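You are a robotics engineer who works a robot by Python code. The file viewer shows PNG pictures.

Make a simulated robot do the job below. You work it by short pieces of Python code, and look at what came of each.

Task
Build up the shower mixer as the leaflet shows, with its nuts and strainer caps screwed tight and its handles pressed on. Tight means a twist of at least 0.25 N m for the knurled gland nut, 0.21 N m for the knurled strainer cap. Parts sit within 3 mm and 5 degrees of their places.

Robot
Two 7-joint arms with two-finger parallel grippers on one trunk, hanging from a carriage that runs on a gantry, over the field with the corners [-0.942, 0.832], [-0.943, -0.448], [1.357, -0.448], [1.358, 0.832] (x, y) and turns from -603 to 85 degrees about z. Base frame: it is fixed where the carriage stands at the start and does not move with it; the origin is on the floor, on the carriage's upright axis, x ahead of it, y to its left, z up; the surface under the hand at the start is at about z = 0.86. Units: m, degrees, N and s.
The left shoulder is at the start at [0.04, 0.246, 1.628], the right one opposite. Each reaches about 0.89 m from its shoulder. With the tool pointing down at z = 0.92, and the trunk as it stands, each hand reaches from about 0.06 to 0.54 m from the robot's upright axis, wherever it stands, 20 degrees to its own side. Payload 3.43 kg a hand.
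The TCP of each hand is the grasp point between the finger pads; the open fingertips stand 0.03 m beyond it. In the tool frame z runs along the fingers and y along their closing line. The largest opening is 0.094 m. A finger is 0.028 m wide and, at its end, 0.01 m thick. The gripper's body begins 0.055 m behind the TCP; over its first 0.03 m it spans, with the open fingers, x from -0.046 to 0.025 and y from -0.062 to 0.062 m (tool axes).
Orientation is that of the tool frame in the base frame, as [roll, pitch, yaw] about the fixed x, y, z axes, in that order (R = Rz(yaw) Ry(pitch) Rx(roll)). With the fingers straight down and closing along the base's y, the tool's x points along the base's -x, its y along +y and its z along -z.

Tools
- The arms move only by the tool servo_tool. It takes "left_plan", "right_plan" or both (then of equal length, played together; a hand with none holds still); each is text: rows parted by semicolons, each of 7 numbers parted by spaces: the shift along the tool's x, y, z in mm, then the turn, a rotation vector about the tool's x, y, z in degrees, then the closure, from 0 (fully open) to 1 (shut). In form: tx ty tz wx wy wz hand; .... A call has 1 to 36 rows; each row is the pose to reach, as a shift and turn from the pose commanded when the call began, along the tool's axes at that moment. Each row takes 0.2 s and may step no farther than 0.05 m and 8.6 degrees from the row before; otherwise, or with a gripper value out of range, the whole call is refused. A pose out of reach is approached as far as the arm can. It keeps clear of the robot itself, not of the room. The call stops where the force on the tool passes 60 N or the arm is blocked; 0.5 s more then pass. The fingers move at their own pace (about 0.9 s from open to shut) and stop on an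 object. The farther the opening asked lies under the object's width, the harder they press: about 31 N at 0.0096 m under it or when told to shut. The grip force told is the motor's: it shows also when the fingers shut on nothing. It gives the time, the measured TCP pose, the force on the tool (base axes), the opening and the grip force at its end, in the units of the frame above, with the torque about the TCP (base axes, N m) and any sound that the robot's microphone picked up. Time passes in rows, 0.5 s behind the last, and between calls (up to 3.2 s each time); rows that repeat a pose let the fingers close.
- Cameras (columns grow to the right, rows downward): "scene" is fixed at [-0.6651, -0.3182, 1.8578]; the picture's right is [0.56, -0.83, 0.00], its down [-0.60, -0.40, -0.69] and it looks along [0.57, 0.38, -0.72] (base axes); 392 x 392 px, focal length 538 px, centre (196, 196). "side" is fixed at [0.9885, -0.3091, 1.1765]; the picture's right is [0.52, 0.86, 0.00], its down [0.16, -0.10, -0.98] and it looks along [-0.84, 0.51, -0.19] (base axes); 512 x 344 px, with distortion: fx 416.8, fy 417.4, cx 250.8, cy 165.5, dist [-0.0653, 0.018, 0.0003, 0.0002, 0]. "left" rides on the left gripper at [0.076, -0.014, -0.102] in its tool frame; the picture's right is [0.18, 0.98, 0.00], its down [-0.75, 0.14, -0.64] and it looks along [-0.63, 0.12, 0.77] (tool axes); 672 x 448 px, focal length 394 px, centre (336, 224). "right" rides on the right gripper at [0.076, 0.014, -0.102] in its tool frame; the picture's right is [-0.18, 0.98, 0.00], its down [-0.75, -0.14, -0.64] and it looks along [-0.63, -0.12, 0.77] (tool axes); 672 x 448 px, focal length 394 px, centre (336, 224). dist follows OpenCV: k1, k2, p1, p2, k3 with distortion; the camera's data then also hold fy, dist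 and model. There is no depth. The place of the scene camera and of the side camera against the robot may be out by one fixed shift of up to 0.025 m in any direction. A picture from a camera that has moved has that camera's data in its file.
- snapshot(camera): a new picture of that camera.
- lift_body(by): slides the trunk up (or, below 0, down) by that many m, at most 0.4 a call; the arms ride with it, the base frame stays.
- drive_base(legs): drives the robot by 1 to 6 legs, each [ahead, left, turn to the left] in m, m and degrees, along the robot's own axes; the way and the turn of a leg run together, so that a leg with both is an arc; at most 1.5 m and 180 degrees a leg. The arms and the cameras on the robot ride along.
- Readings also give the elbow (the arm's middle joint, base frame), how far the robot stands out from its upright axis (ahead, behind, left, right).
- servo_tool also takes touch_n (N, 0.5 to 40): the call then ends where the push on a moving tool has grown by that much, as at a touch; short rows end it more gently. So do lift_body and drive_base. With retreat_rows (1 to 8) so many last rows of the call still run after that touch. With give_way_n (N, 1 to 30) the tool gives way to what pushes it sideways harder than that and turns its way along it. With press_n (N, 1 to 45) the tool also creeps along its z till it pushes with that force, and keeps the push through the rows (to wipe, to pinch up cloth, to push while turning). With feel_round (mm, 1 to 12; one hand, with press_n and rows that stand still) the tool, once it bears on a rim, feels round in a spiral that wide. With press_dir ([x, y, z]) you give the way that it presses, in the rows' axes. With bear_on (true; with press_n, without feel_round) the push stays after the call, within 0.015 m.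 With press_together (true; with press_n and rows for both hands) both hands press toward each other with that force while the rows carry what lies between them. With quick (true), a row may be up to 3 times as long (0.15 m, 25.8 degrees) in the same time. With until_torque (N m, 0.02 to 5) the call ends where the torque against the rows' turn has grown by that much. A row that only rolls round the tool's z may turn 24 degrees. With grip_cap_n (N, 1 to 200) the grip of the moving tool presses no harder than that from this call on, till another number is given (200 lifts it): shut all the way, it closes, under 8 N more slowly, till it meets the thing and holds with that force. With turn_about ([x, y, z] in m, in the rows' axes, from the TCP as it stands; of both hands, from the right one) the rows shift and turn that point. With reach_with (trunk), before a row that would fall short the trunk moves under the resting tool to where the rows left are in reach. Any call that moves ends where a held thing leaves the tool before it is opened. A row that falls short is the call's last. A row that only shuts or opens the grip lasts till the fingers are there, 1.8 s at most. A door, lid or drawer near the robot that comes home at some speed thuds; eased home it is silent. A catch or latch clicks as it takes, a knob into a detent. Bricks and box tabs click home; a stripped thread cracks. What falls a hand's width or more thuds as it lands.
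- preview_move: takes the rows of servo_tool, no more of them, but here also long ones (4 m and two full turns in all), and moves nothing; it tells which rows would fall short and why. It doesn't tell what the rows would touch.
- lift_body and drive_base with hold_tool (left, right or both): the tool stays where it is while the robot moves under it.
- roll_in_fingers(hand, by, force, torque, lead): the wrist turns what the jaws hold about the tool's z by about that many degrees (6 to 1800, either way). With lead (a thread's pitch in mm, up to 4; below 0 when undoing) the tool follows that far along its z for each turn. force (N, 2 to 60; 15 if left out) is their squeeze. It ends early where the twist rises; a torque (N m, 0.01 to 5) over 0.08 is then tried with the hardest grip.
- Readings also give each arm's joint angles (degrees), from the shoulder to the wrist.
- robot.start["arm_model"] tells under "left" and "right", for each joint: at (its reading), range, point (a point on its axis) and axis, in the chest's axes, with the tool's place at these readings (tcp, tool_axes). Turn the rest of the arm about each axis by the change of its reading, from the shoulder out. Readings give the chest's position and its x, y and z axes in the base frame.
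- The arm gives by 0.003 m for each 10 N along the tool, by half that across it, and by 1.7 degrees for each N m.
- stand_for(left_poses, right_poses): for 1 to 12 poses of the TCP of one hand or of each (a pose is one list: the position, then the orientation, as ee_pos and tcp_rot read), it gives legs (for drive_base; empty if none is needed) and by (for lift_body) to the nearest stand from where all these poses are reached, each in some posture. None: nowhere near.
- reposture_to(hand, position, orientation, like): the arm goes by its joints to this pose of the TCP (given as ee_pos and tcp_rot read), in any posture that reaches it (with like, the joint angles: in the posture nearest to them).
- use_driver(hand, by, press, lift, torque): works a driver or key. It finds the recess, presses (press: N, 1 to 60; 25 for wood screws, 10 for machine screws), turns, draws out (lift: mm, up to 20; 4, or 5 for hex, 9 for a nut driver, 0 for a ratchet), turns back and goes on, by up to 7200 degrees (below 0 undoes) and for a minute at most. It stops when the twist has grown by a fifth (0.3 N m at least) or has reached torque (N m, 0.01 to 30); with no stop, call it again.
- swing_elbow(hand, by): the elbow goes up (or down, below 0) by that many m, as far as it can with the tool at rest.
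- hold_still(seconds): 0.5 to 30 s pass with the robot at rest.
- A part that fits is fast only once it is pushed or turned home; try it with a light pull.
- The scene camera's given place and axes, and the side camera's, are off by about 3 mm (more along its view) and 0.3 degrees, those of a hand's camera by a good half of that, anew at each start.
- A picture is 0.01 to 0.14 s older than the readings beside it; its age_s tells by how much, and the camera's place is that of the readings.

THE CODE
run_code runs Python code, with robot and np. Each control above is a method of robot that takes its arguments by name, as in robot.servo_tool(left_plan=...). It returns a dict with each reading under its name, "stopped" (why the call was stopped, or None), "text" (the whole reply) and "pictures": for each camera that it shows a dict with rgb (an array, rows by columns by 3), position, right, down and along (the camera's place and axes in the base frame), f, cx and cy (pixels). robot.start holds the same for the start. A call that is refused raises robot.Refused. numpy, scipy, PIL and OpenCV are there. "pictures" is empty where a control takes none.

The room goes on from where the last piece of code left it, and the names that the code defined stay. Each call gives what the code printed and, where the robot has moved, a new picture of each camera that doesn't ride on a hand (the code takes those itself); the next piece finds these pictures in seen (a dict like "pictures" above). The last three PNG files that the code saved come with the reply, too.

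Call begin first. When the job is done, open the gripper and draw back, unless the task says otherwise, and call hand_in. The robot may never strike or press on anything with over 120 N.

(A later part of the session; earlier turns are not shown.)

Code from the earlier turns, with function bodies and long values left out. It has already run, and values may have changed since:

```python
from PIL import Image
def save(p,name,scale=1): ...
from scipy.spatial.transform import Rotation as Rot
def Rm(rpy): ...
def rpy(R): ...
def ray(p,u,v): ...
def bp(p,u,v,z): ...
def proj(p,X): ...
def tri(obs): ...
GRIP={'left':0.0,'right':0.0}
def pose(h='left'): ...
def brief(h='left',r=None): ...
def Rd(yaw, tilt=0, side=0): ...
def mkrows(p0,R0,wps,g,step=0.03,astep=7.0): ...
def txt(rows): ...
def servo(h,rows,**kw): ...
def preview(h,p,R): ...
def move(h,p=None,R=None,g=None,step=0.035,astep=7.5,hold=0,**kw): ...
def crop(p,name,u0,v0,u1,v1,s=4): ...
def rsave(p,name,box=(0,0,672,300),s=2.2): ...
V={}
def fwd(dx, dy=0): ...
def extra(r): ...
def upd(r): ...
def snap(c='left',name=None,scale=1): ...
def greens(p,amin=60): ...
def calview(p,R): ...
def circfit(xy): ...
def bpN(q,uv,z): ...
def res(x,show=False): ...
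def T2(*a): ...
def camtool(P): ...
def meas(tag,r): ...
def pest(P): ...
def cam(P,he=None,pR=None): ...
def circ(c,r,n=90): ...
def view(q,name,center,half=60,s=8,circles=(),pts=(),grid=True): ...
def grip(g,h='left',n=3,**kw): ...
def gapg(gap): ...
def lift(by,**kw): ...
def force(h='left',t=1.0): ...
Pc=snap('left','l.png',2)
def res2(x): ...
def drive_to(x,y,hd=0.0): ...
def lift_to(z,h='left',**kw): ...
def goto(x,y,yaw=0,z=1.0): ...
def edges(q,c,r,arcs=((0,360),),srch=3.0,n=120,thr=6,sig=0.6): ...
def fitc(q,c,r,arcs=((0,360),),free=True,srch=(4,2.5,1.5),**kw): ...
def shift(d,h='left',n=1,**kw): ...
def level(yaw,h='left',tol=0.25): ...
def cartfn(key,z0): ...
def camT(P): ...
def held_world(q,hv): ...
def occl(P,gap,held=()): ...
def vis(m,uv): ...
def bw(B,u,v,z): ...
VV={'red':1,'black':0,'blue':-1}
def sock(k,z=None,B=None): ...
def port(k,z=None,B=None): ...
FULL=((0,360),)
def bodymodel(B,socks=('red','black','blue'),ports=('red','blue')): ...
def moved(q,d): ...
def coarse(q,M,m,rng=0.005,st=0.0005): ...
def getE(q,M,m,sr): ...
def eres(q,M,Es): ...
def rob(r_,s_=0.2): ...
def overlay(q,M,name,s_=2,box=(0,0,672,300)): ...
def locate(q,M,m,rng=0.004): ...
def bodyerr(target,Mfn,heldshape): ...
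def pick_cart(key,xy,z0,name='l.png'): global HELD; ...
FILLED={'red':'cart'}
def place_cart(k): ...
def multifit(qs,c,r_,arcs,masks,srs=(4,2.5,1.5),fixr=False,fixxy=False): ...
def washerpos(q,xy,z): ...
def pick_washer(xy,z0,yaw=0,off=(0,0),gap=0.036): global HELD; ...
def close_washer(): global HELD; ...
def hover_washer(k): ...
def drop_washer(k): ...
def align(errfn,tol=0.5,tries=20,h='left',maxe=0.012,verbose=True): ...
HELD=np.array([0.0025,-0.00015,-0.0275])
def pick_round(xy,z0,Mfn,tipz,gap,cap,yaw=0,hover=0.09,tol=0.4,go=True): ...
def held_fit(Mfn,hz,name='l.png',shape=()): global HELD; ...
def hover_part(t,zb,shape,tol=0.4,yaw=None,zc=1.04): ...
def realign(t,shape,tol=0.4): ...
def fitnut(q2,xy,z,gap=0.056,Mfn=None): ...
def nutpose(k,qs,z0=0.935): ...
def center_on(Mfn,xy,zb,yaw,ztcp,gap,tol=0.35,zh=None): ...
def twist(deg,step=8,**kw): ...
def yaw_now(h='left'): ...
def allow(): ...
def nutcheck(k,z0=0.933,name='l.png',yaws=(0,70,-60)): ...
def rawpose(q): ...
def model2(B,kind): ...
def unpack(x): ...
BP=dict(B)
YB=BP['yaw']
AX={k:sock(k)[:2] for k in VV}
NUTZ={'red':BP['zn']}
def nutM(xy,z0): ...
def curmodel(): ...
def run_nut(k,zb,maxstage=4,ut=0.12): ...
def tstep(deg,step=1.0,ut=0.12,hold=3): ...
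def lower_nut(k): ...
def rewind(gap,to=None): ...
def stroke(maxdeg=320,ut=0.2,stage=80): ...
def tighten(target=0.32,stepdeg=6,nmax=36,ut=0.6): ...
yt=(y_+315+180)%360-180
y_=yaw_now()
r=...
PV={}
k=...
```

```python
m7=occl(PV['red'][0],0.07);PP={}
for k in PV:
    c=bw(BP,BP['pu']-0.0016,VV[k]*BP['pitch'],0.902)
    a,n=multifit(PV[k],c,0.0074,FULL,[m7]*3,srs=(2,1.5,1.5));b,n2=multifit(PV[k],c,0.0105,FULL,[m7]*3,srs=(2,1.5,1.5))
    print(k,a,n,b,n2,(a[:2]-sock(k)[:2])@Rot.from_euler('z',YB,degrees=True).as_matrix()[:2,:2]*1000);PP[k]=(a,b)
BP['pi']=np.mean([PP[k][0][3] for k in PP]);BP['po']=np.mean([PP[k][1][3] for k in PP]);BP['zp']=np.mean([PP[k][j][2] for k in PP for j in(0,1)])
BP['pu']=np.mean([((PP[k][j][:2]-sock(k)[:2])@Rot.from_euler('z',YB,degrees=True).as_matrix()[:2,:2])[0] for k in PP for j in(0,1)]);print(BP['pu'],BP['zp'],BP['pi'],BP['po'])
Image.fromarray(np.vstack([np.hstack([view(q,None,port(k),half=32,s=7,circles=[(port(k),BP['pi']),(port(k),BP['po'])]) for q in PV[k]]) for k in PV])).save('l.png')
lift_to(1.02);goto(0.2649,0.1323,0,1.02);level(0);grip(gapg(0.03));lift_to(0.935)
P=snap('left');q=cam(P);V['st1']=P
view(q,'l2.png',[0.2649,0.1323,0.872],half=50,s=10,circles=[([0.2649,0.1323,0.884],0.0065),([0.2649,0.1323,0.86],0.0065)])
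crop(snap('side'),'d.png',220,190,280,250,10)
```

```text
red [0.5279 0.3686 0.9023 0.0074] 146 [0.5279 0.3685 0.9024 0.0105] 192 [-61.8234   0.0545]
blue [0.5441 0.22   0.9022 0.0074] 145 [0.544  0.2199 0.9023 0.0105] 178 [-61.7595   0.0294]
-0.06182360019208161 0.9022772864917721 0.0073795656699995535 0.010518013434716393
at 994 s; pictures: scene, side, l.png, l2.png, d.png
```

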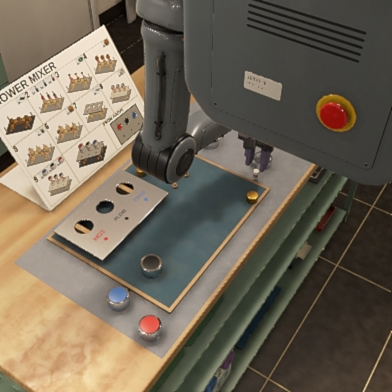

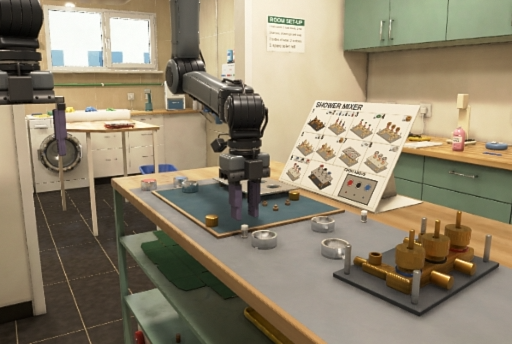

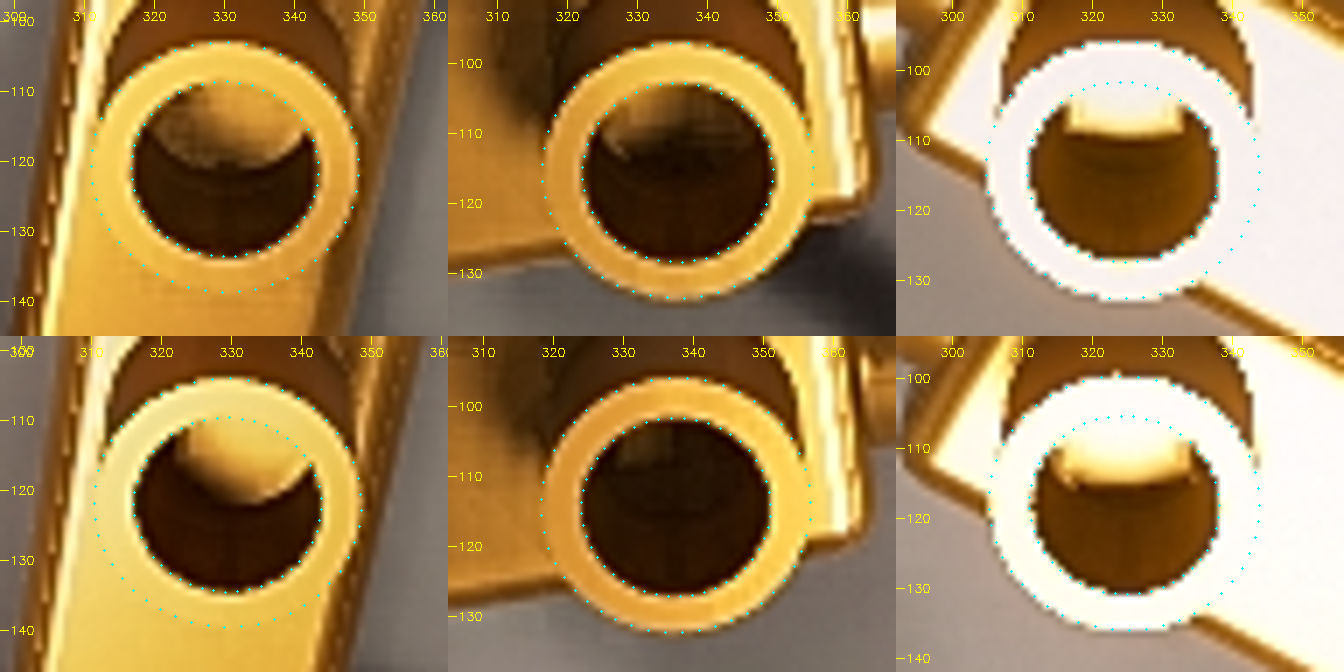

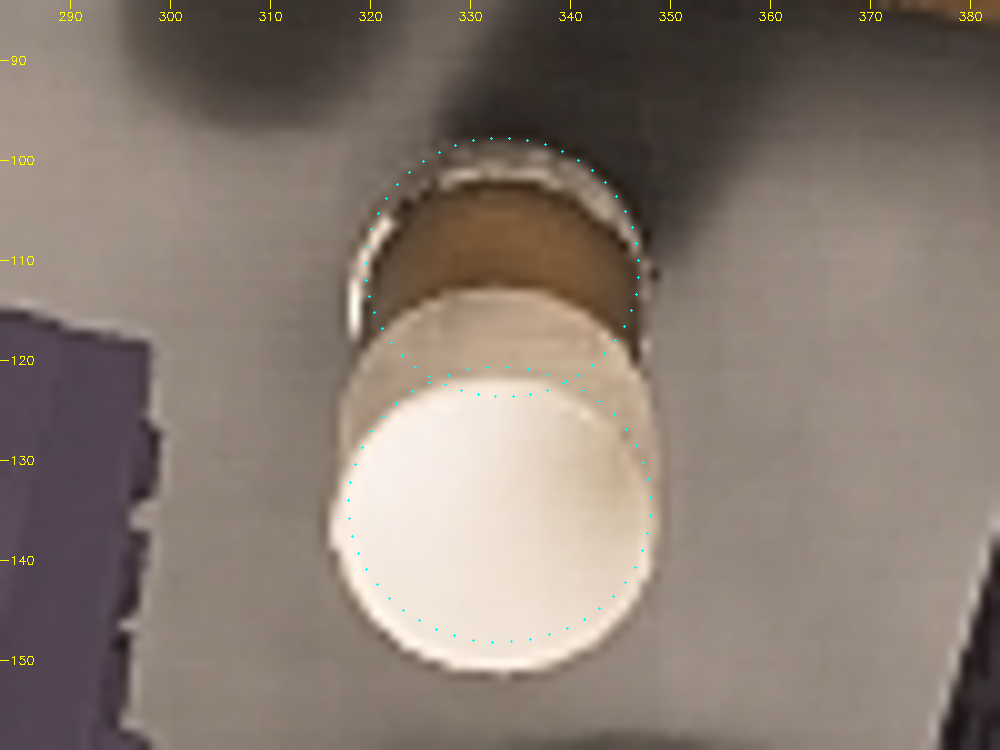

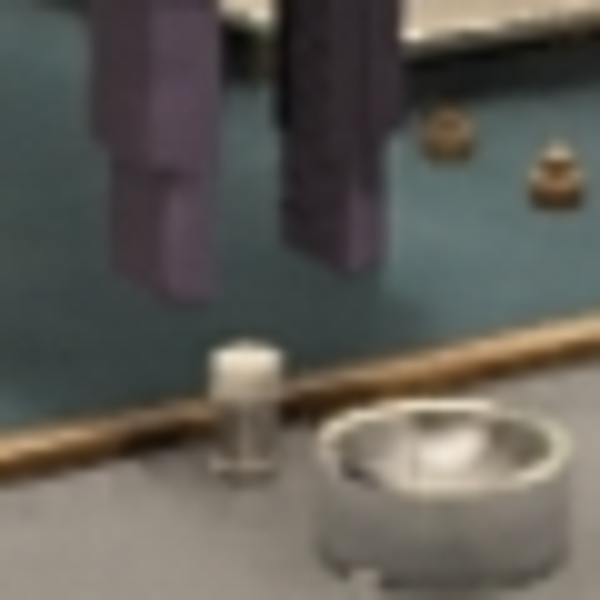

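```python
SV=[cam(V['st1'])]
for yw in(70,-70):
    a=np.radians(yw);move('left',[0.2649-0.012*np.cos(a),0.1323-0.012*np.sin(a),0.94],Rd(yw),hold=1);SV.append(cam(snap('left')))
move('left',[0.2649,0.1323,0.94],Rd(0),hold=1)
for q in SV:
    X=bp(q,*proj(q,[0.2655,0.1325,0.885]),0.885);t=fitc(q,X,0.0069,srch=(5,2.5,1.5));print(t)
    uv=proj(q,t[0]);q['uv']=uv
X,e=tri([(q,*q['uv']) for q in SV]);print(X,e)
for q in SV:
    t=fitc(q,bp(q,*q['uv'],X[2]),0.0069);print('top',t)
Image.fromarray(np.hstack([view(q,None,X-[0,0,0.01],half=36,s=6,circles=[(X,0.0069),(X-[0,0,0.009],0.0069),(np.r_[X[:2],0.8605],0.0069)]) for q in SV])).save('l.png')
```

```text
(array([0.2654, 0.1322, 0.885 ]), np.float64(0.0069101708778223836), 0.055049775446570394, 119)
(array([0.2651, 0.1322, 0.885 ]), np.float64(0.006798659945838731), 0.06523286388299565, 118)
(array([0.2654, 0.1312, 0.885 ]), np.float64(0.006895613408636208), 0.05536490501481571, 120)
[0.265  0.1319 0.8859] [0.29, 0.17, 0.22]
top (array([0.2649, 0.1321, 0.8859]), np.float64(0.006869951815470066), 0.05383219412404081, 119)
top (array([0.265 , 0.1317, 0.8859]), np.float64(0.006760633653337304), 0.06754984690101641, 118)
top (array([0.2652, 0.1317, 0.8859]), np.float64(0.00685510396382277), 0.05510320295509016, 120)
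at 1003 s; pictures: scene, side, l.png
```

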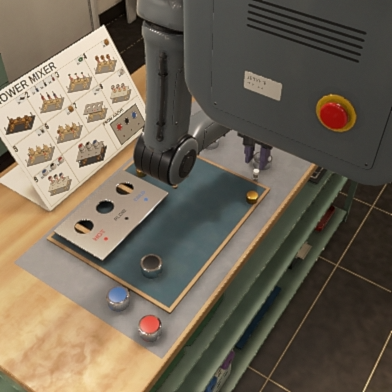

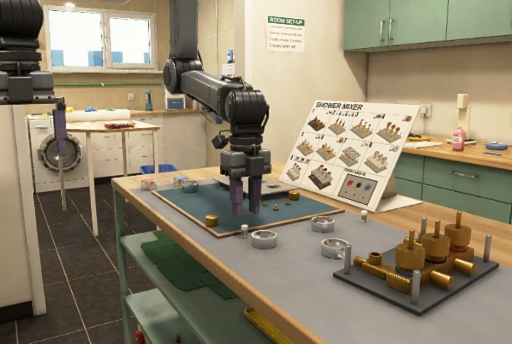

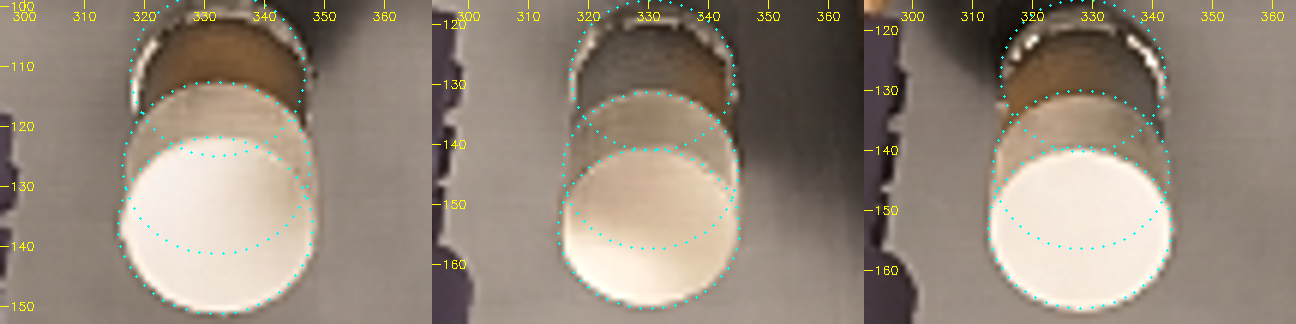

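```python
def strM(xy,z0): return [(np.r_[xy,z0+0.0254],0.00685,FULL),(np.r_[xy,z0+0.0166],0.00685,((-70,70),))]
hz=pick_round((0.265,0.1319),0.8605,strM,0.0188,0.026,10,hover=0.062,go=False,tol=0.35);print(hz)
held_fit(strM,hz,'l3.png')
P=snap('left');qt=camT(P);view(qt,'l.png',HELD+[0,0,0.012],half=45,s=10,circles=[m[:2] for m in strM(HELD[:2],HELD[2])]+[(HELD,0.00685,(255,255,0))])
crop(snap('side'),'d.png',215,170,275,240,10)
```

```text
found [0.2655 0.1314]
align [[0.5, -3.4], [-0.5, 0.0], [0.8, 0.4], [0.8, 0.3], [-0.9, 0.5], [-1.0, 0.4], [0.0, 1.1], [-0.4, 0.1]]
(0.057, 66) [-0.4661 -0.4095  0.0386]
t 1012.5 left [0.2654, 0.1317, 0.9105] [-179.8, 0.0, -179.8] F [-0.2, -0.5, 0.7] M [-0.02, 0.0, -0.01] gap 0.013 gf 9.1 stop None {}
t 1013.5 left [0.2661, 0.1327, 0.94] [-179.8, 0.0, -179.8] F [0.0, -0.8, 0.4] M [-0.02, 0.02, 0.03] gap 0.013 gf 9.1 stop None {}
-0.0503821316352524
held [  0.3703  -0.0142 -50.2675] (0.029, 12) [-0.0003  0.0011 -0.    ]
at 1014 s; pictures: scene, side, l3.png, l.png, d.png
```

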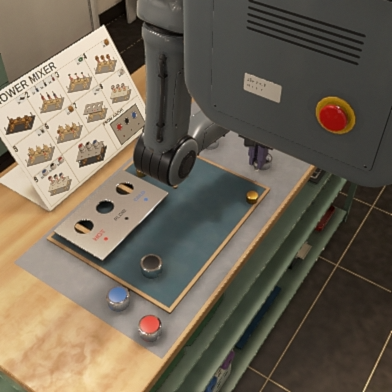

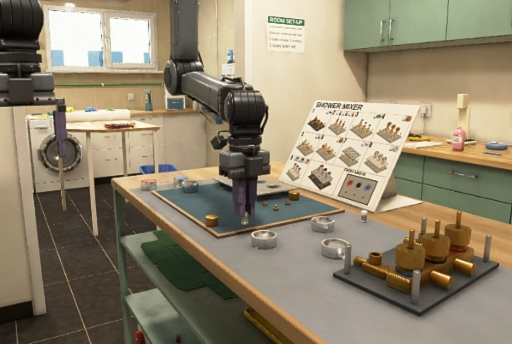

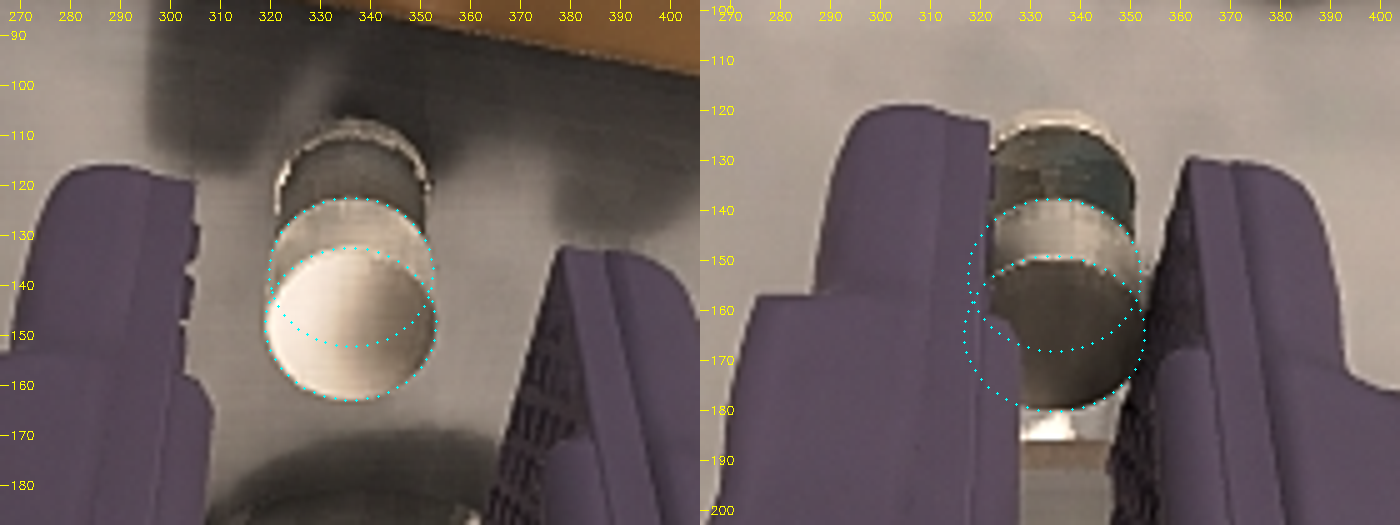

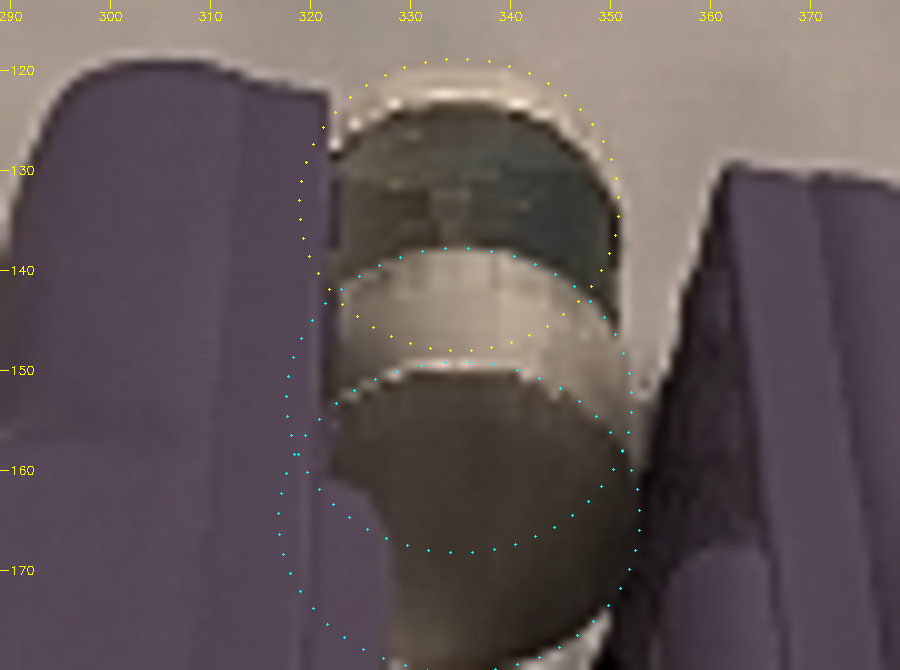

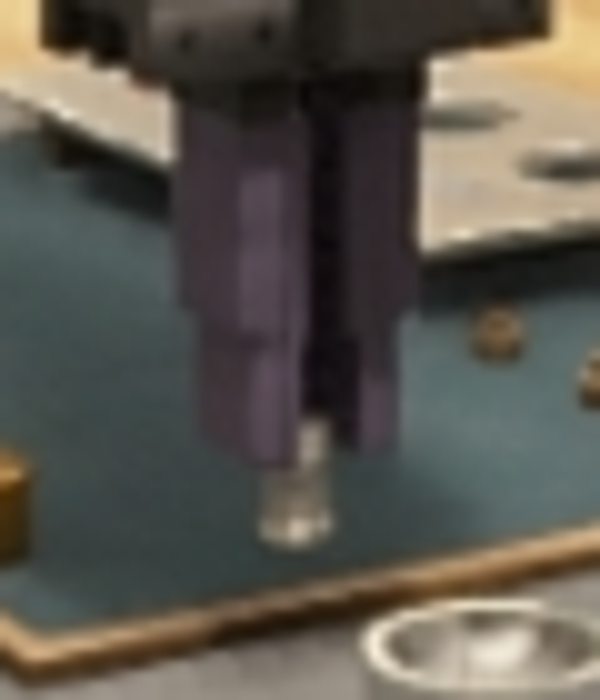

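```python
HELD=np.array([0.00045,0.0,-0.0502])
def put_strainer(k):
    q2=hover_part(port(k)[:2],BP['zp']+0.004,(0.007,0.026),tol=0.28,zc=1.045)
    im1=view(q2,None,held_world(q2,HELD)+[0,0,0.004],half=45,s=7,circles=[(port(k),BP['pi'])])
    r=lift(-0.026,touch_n=2.5);brief()
    q=cam(snap('left'));zb=held_world(q,HELD)[2];print('depth',BP['zp']-zb)
    im2=view(q,None,held_world(q,HELD)+[0,0,0.012],half=45,s=7)
    Image.fromarray(np.hstack([im1,im2])).save('l2.png');return BP['zp']-zb
dep=put_strainer('blue');crop(snap('side'),'d.png',340,220,420,290,10)
```

```text
align [[0.9, 0.3], [-0.2, -0.4], [-0.0, -0.2]]
[ 0.1695 -0.0839 -0.0839] (0.099, 306) [0.544  0.2201 0.9051] [0.544  0.2199]
  >> stopped: the force on the tool changed by as much as was asked; the commanded pose is now the measured one
t 1025.3 left [0.5444, 0.2189, 0.9367] [179.9, 0.0, -174.0] F [-0.1, 0.1, 0.3] M [-0.01, 0.0, -0.01] gap 0.013 gf 9.1 stop the force on the tool changed by as much as was asked; the commanded pose is now the measured one {}
depth 0.016228711919151095
at 1025 s; pictures: scene, side, l.png, l2.png, d.png
```

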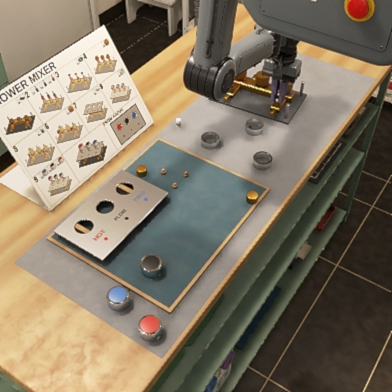

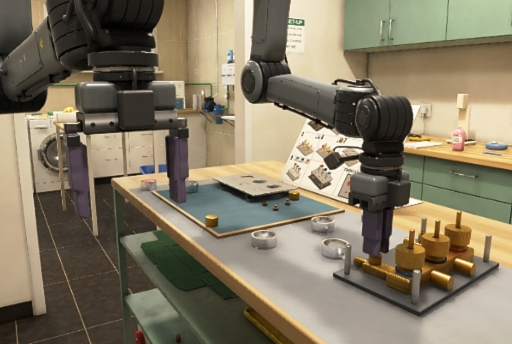

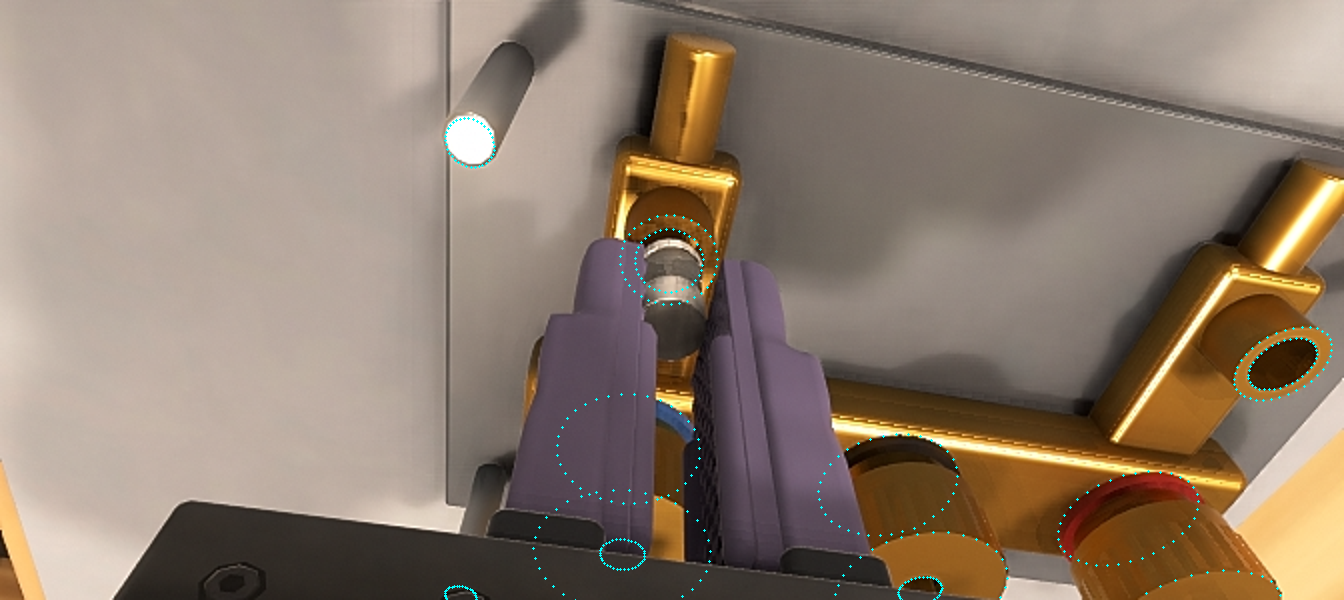

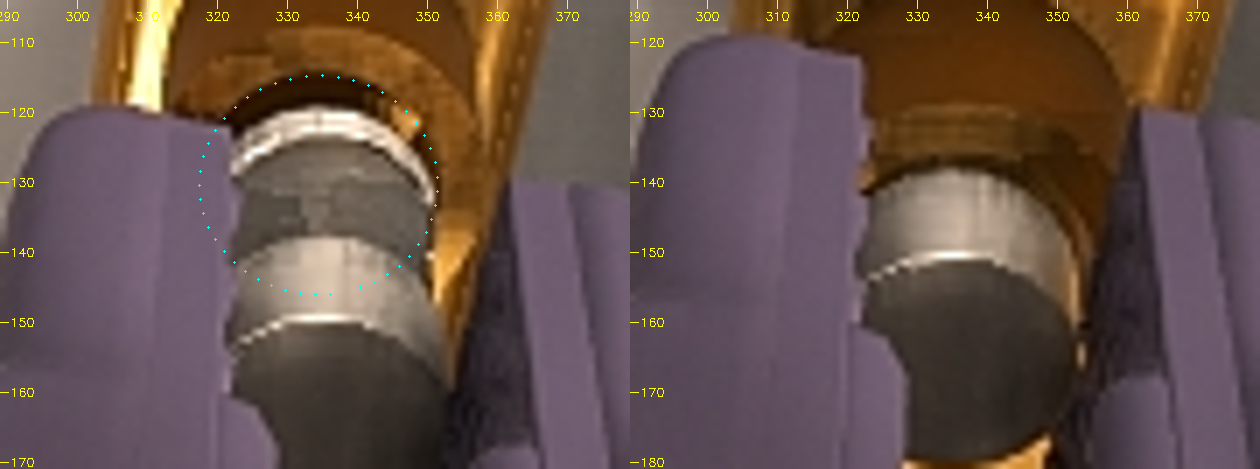

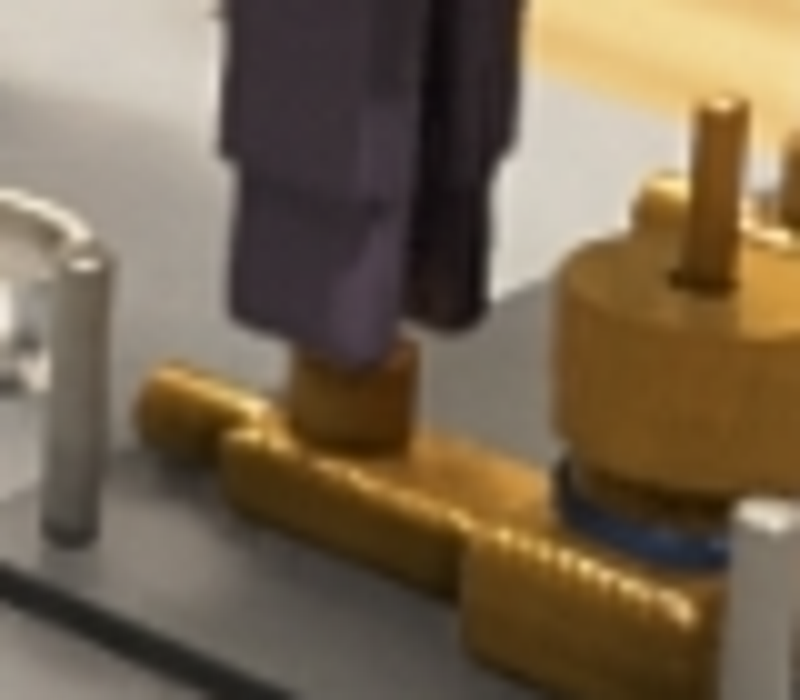

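```python
def curmodel():
    M=bodymodel(BP,socks=[],ports=[k for k in('red','blue') if 'p'+k not in FILLED])
    for k in VV:
        M.append((sock(k,BP['zr']),BP['rr'],((-45,45),)));M+=nutM(AX[k],NUTZ[k]-0.024)[:2]
    for k in('red','blue'):
        if FILLED.get('p'+k)=='str': M+=[(port(k),BP['po'],((-90,90),)),(port(k,ZSTR),0.00685,FULL)]
    return M
ZSTR=0.9115
def leave_strainer(k,name):
    grip(gapg(0.026));lift(0.03);FILLED['p'+k]='x'
    P=snap('left');q2=locate(cam(P),curmodel(),occl(P,0.026));t=fitc(q2,port(k,ZSTR),0.00685);print(q2['fit'],t,port(k))
    FILLED['p'+k]='str';view(q2,name,port(k,0.906),half=45,s=8,circles=[t[:2],(port(k),BP['po'])])
leave_strainer('blue','l.png')
hz=pick_round((0.3256,0.4224),0.8605,strM,0.0188,0.026,10,hover=0.062,tol=0.35);print(hz)
held_fit(strM,hz,'l3.png')
P=snap('left');qt=camT(P);view(qt,'l2.png',HELD+[0,0,0.012],half=45,s=10,circles=[m[:2] for m in strM(HELD[:2],HELD[2])]+[(HELD,0.00685,(255,255,0))])
```

```text
(0.085, 371) (array([0.5437, 0.2194, 0.9115]), np.float64(0.006906574298240683), 0.08106189365265482, 107) [0.544  0.2199 0.9023]
found [0.3256 0.4219]
align [[0.7, -0.1], [0.1, -0.7], [0.2, 0.4], [-0.1, 0.5], [-0.2, 0.5], [-0.3, 0.4], [0.6, -0.6], [0.6, -0.3], [-0.5, 0.8], [-0.2, -0.3]]
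(0.065, 59) [-0.329   0.4844 -0.0312]
t 1043.2 left [0.3259, 0.4215, 0.9089] [180.0, -0.1, -179.8] F [0.5, 0.4, -0.1] M [0.01, 0.0, -0.02] gap 0.0131 gf 8.7 stop None {}
t 1044.3 left [0.3262, 0.422, 0.9378] [180.0, -0.1, -179.8] F [-0.6, 0.4, 0.2] M [-0.01, -0.02, -0.01] gap 0.0131 gf 8.7 stop None {}
-0.048429328806070426
held [ -0.0458  -0.059  -48.4319] (0.056, 11) [ 0.0002 -0.0016 -0.    ]
at 1044 s; pictures: scene, side, l.png, l3.png, l2.png
```

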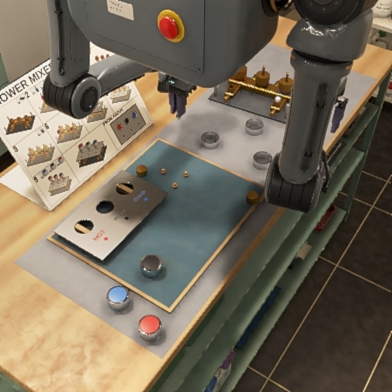

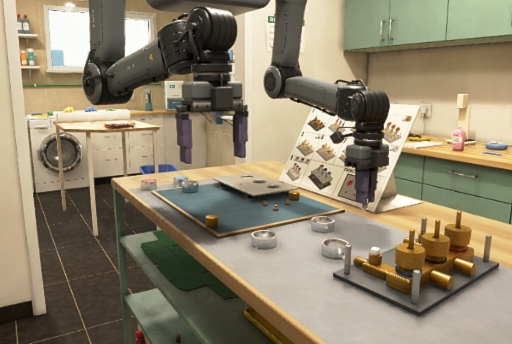

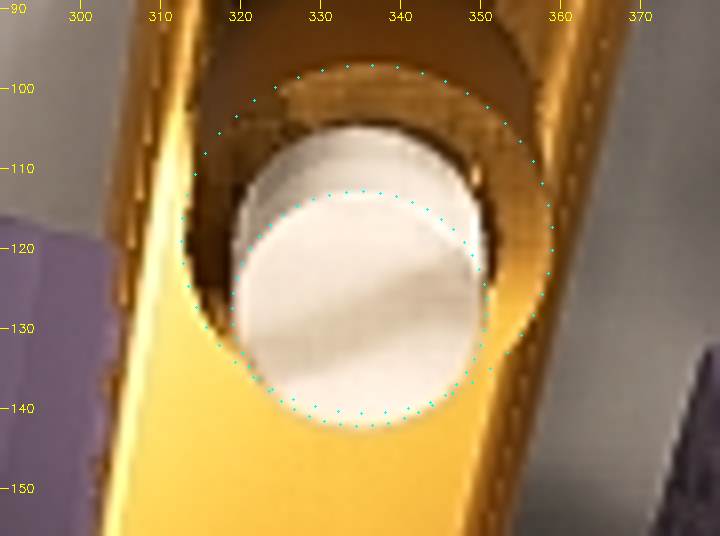

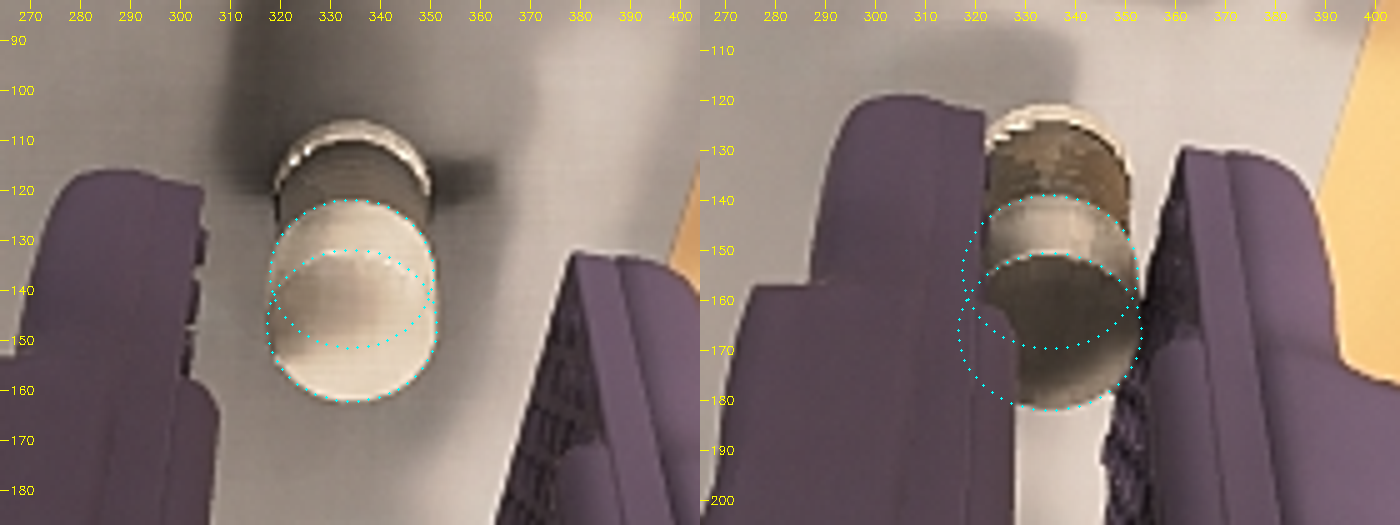

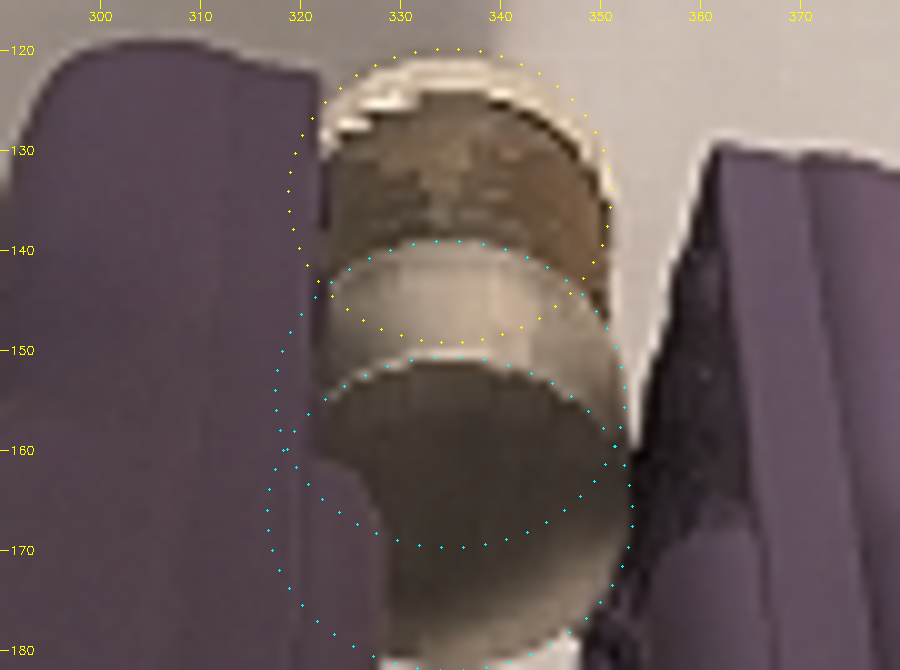

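```python
HELD=np.array([0.0001,-0.00005,-0.0486])
dep=put_strainer('red')
if dep>0.014: leave_strainer('red','l3.png')
```

```text
align [[0.5, 0.1], [1.0, -0.8], [0.5, 0.0], [-0.2, 0.0]]
[ 0.4912 -0.4204  0.3826] (0.068, 195) [0.5281 0.3685 0.9059] [0.5279 0.3685]
  >> stopped: the force on the tool changed by as much as was asked; the commanded pose is now the measured one
t 1055.7 left [0.5273, 0.3681, 0.9356] [-180.0, -0.1, -173.7] F [-0.5, 0.4, 0.5] M [0.0, 0.02, 0.01] gap 0.0131 gf 8.0 stop the force on the tool changed by as much as was asked; the commanded pose is now the measured one {}
depth 0.015335158384305436
(0.075, 279) (array([0.5277, 0.3688, 0.9115]), np.float64(0.006925172080496041), 0.06188638336533485, 109) [0.5279 0.3685 0.9023]
at 1058 s; pictures: scene, side, l.png, l2.png, l3.png
```

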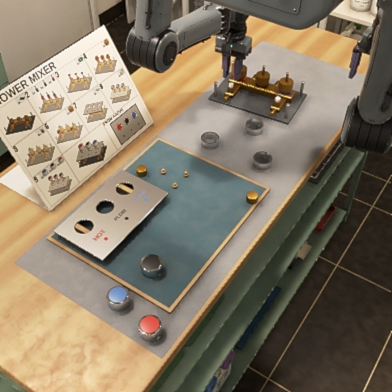

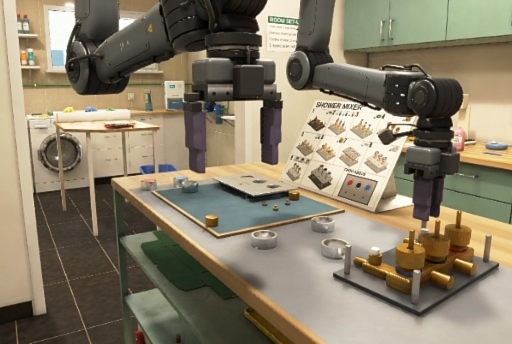

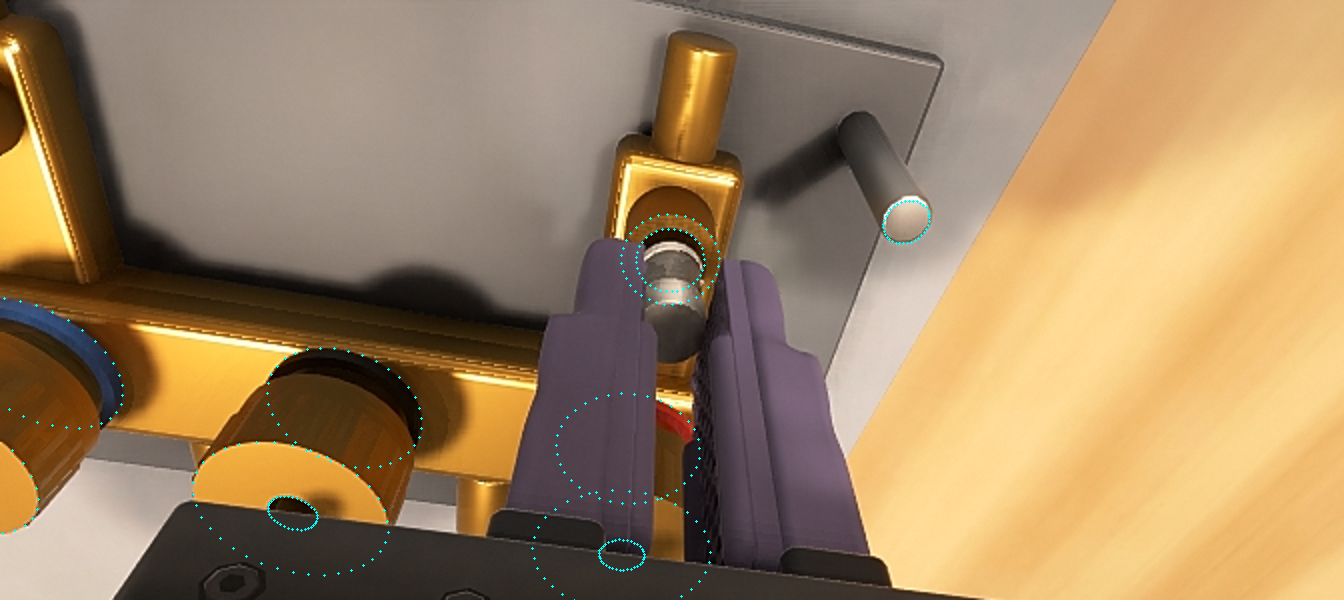

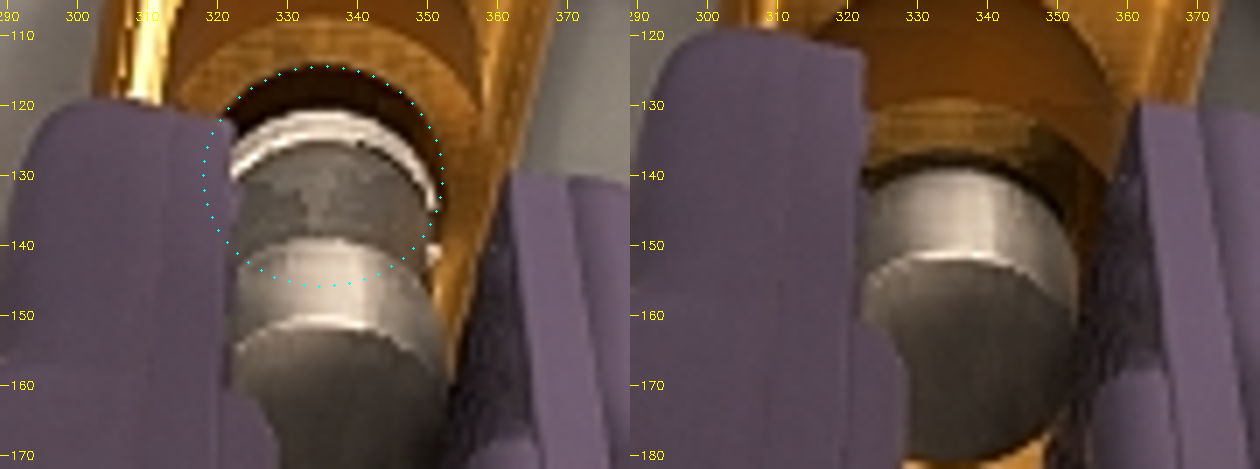

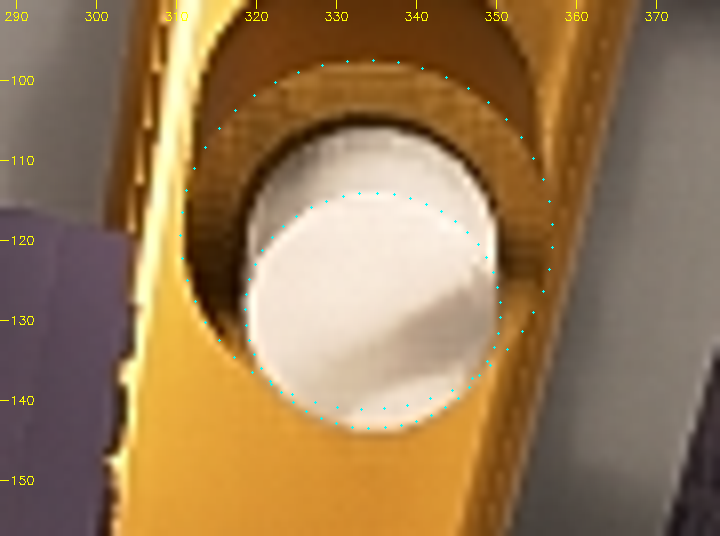

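```python
c1=bp(cam(V['a5']),594/2,103/2,0.888);c2=bp(cam(V['a3']),822/2,455/2,0.888);print(c1,c2)
lift_to(1.03);move('left',None,Rd(0));goto(c1[0],c1[1],0,1.03);grip(gapg(0.05))
SV=[]
for yw in(70,-70,0):
    a=np.radians(yw);move('left',[c1[0]-0.012*np.cos(a),c1[1]-0.012*np.sin(a),0.955],Rd(yw),hold=1);SV.append(cam(snap('left')))
for q in SV:
    M=[(c1,0.0143,FULL)];d=coarse(q,M,occl(q,0.05),0.005);t=fitc(q,c1-d,0.0143,srch=(3,2,1.5));print(t);q['uv']=proj(q,t[0])
X,e=tri([(q,*q['uv']) for q in SV]);print(X,e)
for q in SV:
    t=fitc(q,bp(q,*q['uv'],X[2]),0.0143);print('top',t,fitc(q,np.r_[t[0][:2],0.869],t[1],arcs=((-70,70),)))
Image.fromarray(np.hstack([view(q,None,X-[0,0,0.007],half=56,s=4,circles=[(X,t[1]),(np.r_[X[:2],0.869],t[1])]) for q in SV])).save('l.png')
```

```text
[0.1814 0.0967 0.888 ] [0.1044 0.3834 0.888 ]
(array([0.1824, 0.0951, 0.888 ]), np.float64(0.013992456115777763), 0.27225655565956197, 94)
(array([0.1821, 0.0957, 0.888 ]), np.float64(0.013586345320365885), 0.10278763967129859, 113)
(array([0.182 , 0.0956, 0.888 ]), np.float64(0.013307061781536862), 0.09227145688770877, 120)
[0.1824 0.0955 0.8873] [0.14, 0.14, 0.15]
top (array([0.1825, 0.0954, 0.8873]), np.float64(0.01407485378657883), 0.3005899733760347, 96) (array([0.1822, 0.0952, 0.869 ]), np.float64(0.013690145007936217), 0.03767074382343867, 44)
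top (array([0.1823, 0.0954, 0.8873]), np.float64(0.013633259689701959), 0.07779275802492075, 113) (array([0.1821, 0.0965, 0.869 ]), np.float64(0.013853284686500772), 0.009670043522085059, 46)
top (array([0.1824, 0.0957, 0.8873]), np.float64(0.013361503928827092), 0.11722557152786008, 120) (array([0.1813, 0.0955, 0.869 ]), np.float64(0.013832087015567672), 0.057533637619685586, 46)
at 1074 s; pictures: scene, side, l.png
```

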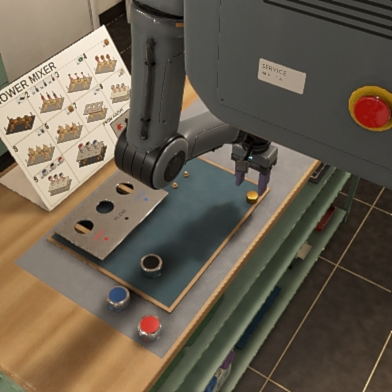

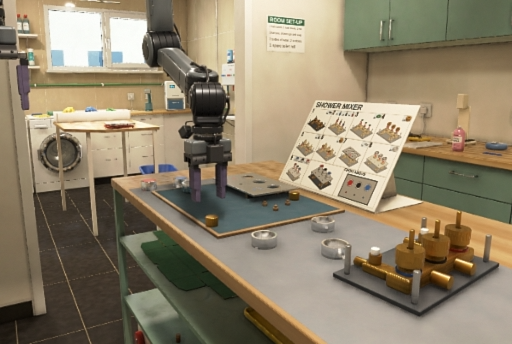

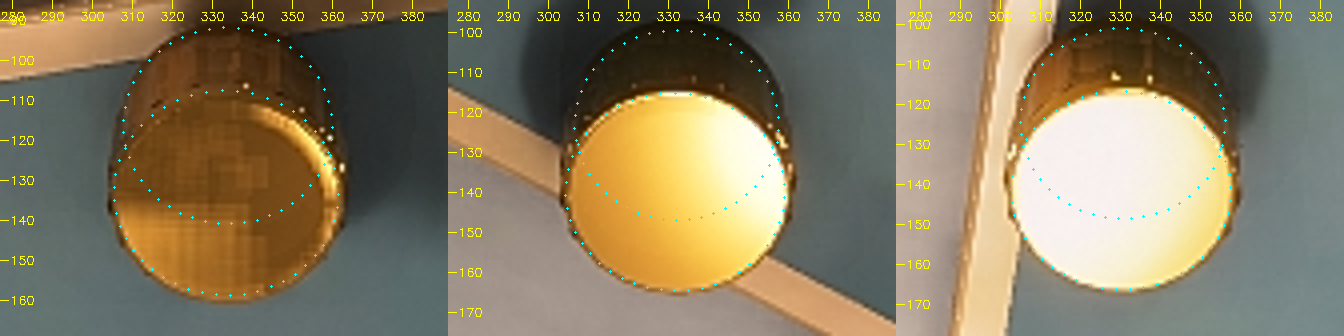

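```python
qq=cam(Pc,pR=(np.zeros(3),np.eye(3)))
def onx(u,v,x):
    o,d=ray(qq,u,v);return (o+d*(x-o[0])/d[0])*1000
for uv in[(309,150),(307.5,160),(300,161),(370.5,150),(371,168),(385,174),(286,255),(402,268)]: print(uv,onx(*uv,0.0134),onx(*uv,0.011))
def capM(xy,z0): return [(np.r_[xy,z0+0.0193],0.0135,((100,260),)),(np.r_[xy,z0+0.0193],0.0133,((-70,70),)),(np.r_[xy,z0],0.0138,((-75,75),))]
hz=pick_round((0.1822,0.0955),0.868,capM,0.007,0.042,20,hover=0.075,go=False,tol=0.35);print(hz)
held_fit(capM,hz,'l3.png')
crop(snap('side'),'d.png',180,140,250,230,8)
```

```text
(309, 150) [ 13.4    -11.1133   8.8322] [ 11.     -10.983   13.0532]
(307.5, 160) [ 13.4    -11.2679   2.5694] [ 11.     -11.1433   6.556 ]
(300, 161) [ 13.4    -13.5261   1.2836] [ 11.    -13.486   5.222]
(370.5, 150) [13.4     9.806  15.6387] [11.     10.7194 20.1144]
(371, 168) [13.4     9.133   3.9176] [11.     10.0212  7.9546]
(385, 174) [13.4    13.53    1.6597] [11.     14.5828  5.6122]
(286, 255) [ 13.4   -13.94  -39.855] [ 11.     -13.9154 -37.4564]
(402, 268) [ 13.4     13.5861 -39.1364] [ 11.      14.6409 -36.7109]
found [0.1832 0.097 ]
ALIGN: large error [ 0.0138 -0.0009]
Traceback (most recent call last):
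  File "code84", line 7, in <module>
    hz=pick_round((0.1822,0.0955),0.868,capM,0.007,0.042,20,hover=0.075,go=False,tol=0.35);print(hz)
  File "code43", line 14, in pick_round
    q,e=align(f,tol);q2=LAST['q'];print(q2['fit'],q2['d'][:3]*1000)
        ~~~~~^^^^^^^
  File "code39", line 6, in align
    if np.linalg.norm(e)>maxe: print('ALIGN: large error',e);raise RuntimeError('align')
                                                             ^^^^^^^^^^^^^^^^^^^^^^^^^^^
RuntimeError: align
at 1077 s; pictures: scene, side
```

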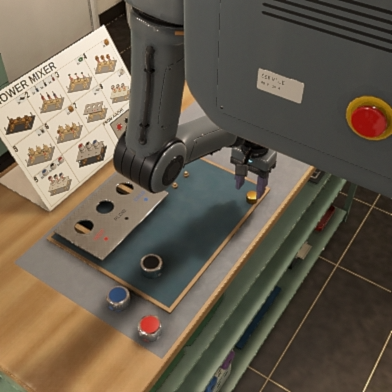

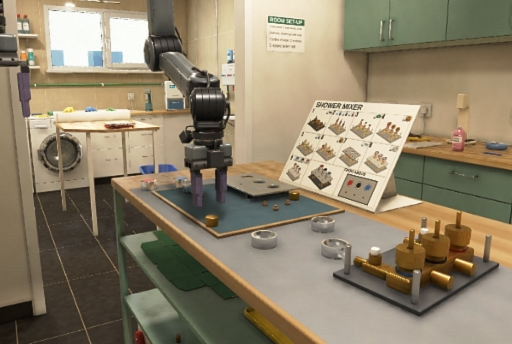

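```python
move('left',[0.1825,0.096,0.945],Rd(0),hold=1);level(0,tol=0.2)
hz=pick_round((0.1822,0.0955),0.868,capM,0.007,0.042,20,hover=0.075,go=False,tol=0.35);print(hz)
held_fit(capM,hz,'l3.png')
crop(snap('side'),'d.png',180,140,250,230,8)
```

```text
found [0.1832 0.0965]
align [[-0.4, 1.5], [-0.3, -1.0], [0.7, -0.3], [0.1, 0.5], [0.0, 0.5], [0.0, 0.5], [0.0, 0.5], [-0.3, -1.2], [0.8, -0.0], [-0.8, 0.3], [-0.2, 0.1]]
(0.154, 112) [ 0.6303 -0.0978 -0.5301]
t 1091.7 left [0.1832, 0.096, 0.9062] [-179.9, -0.4, -179.9] F [-0.1, -0.2, -1.0] M [0.01, 0.0, -0.03] gap 0.0267 gf 17.9 stop None {}
t 1092.7 left [0.1828, 0.0956, 0.9352] [-179.9, -0.3, -179.9] F [-0.3, 0.1, -0.1] M [0.01, 0.03, 0.0] gap 0.0267 gf 18.3 stop None {}
-0.038392884816594086
held [  0.589    0.595  -37.6973] (0.188, 51) [-0.0041  0.0038 -0.    ]
at 1093 s; pictures: scene, side, l3.png, d.png
```

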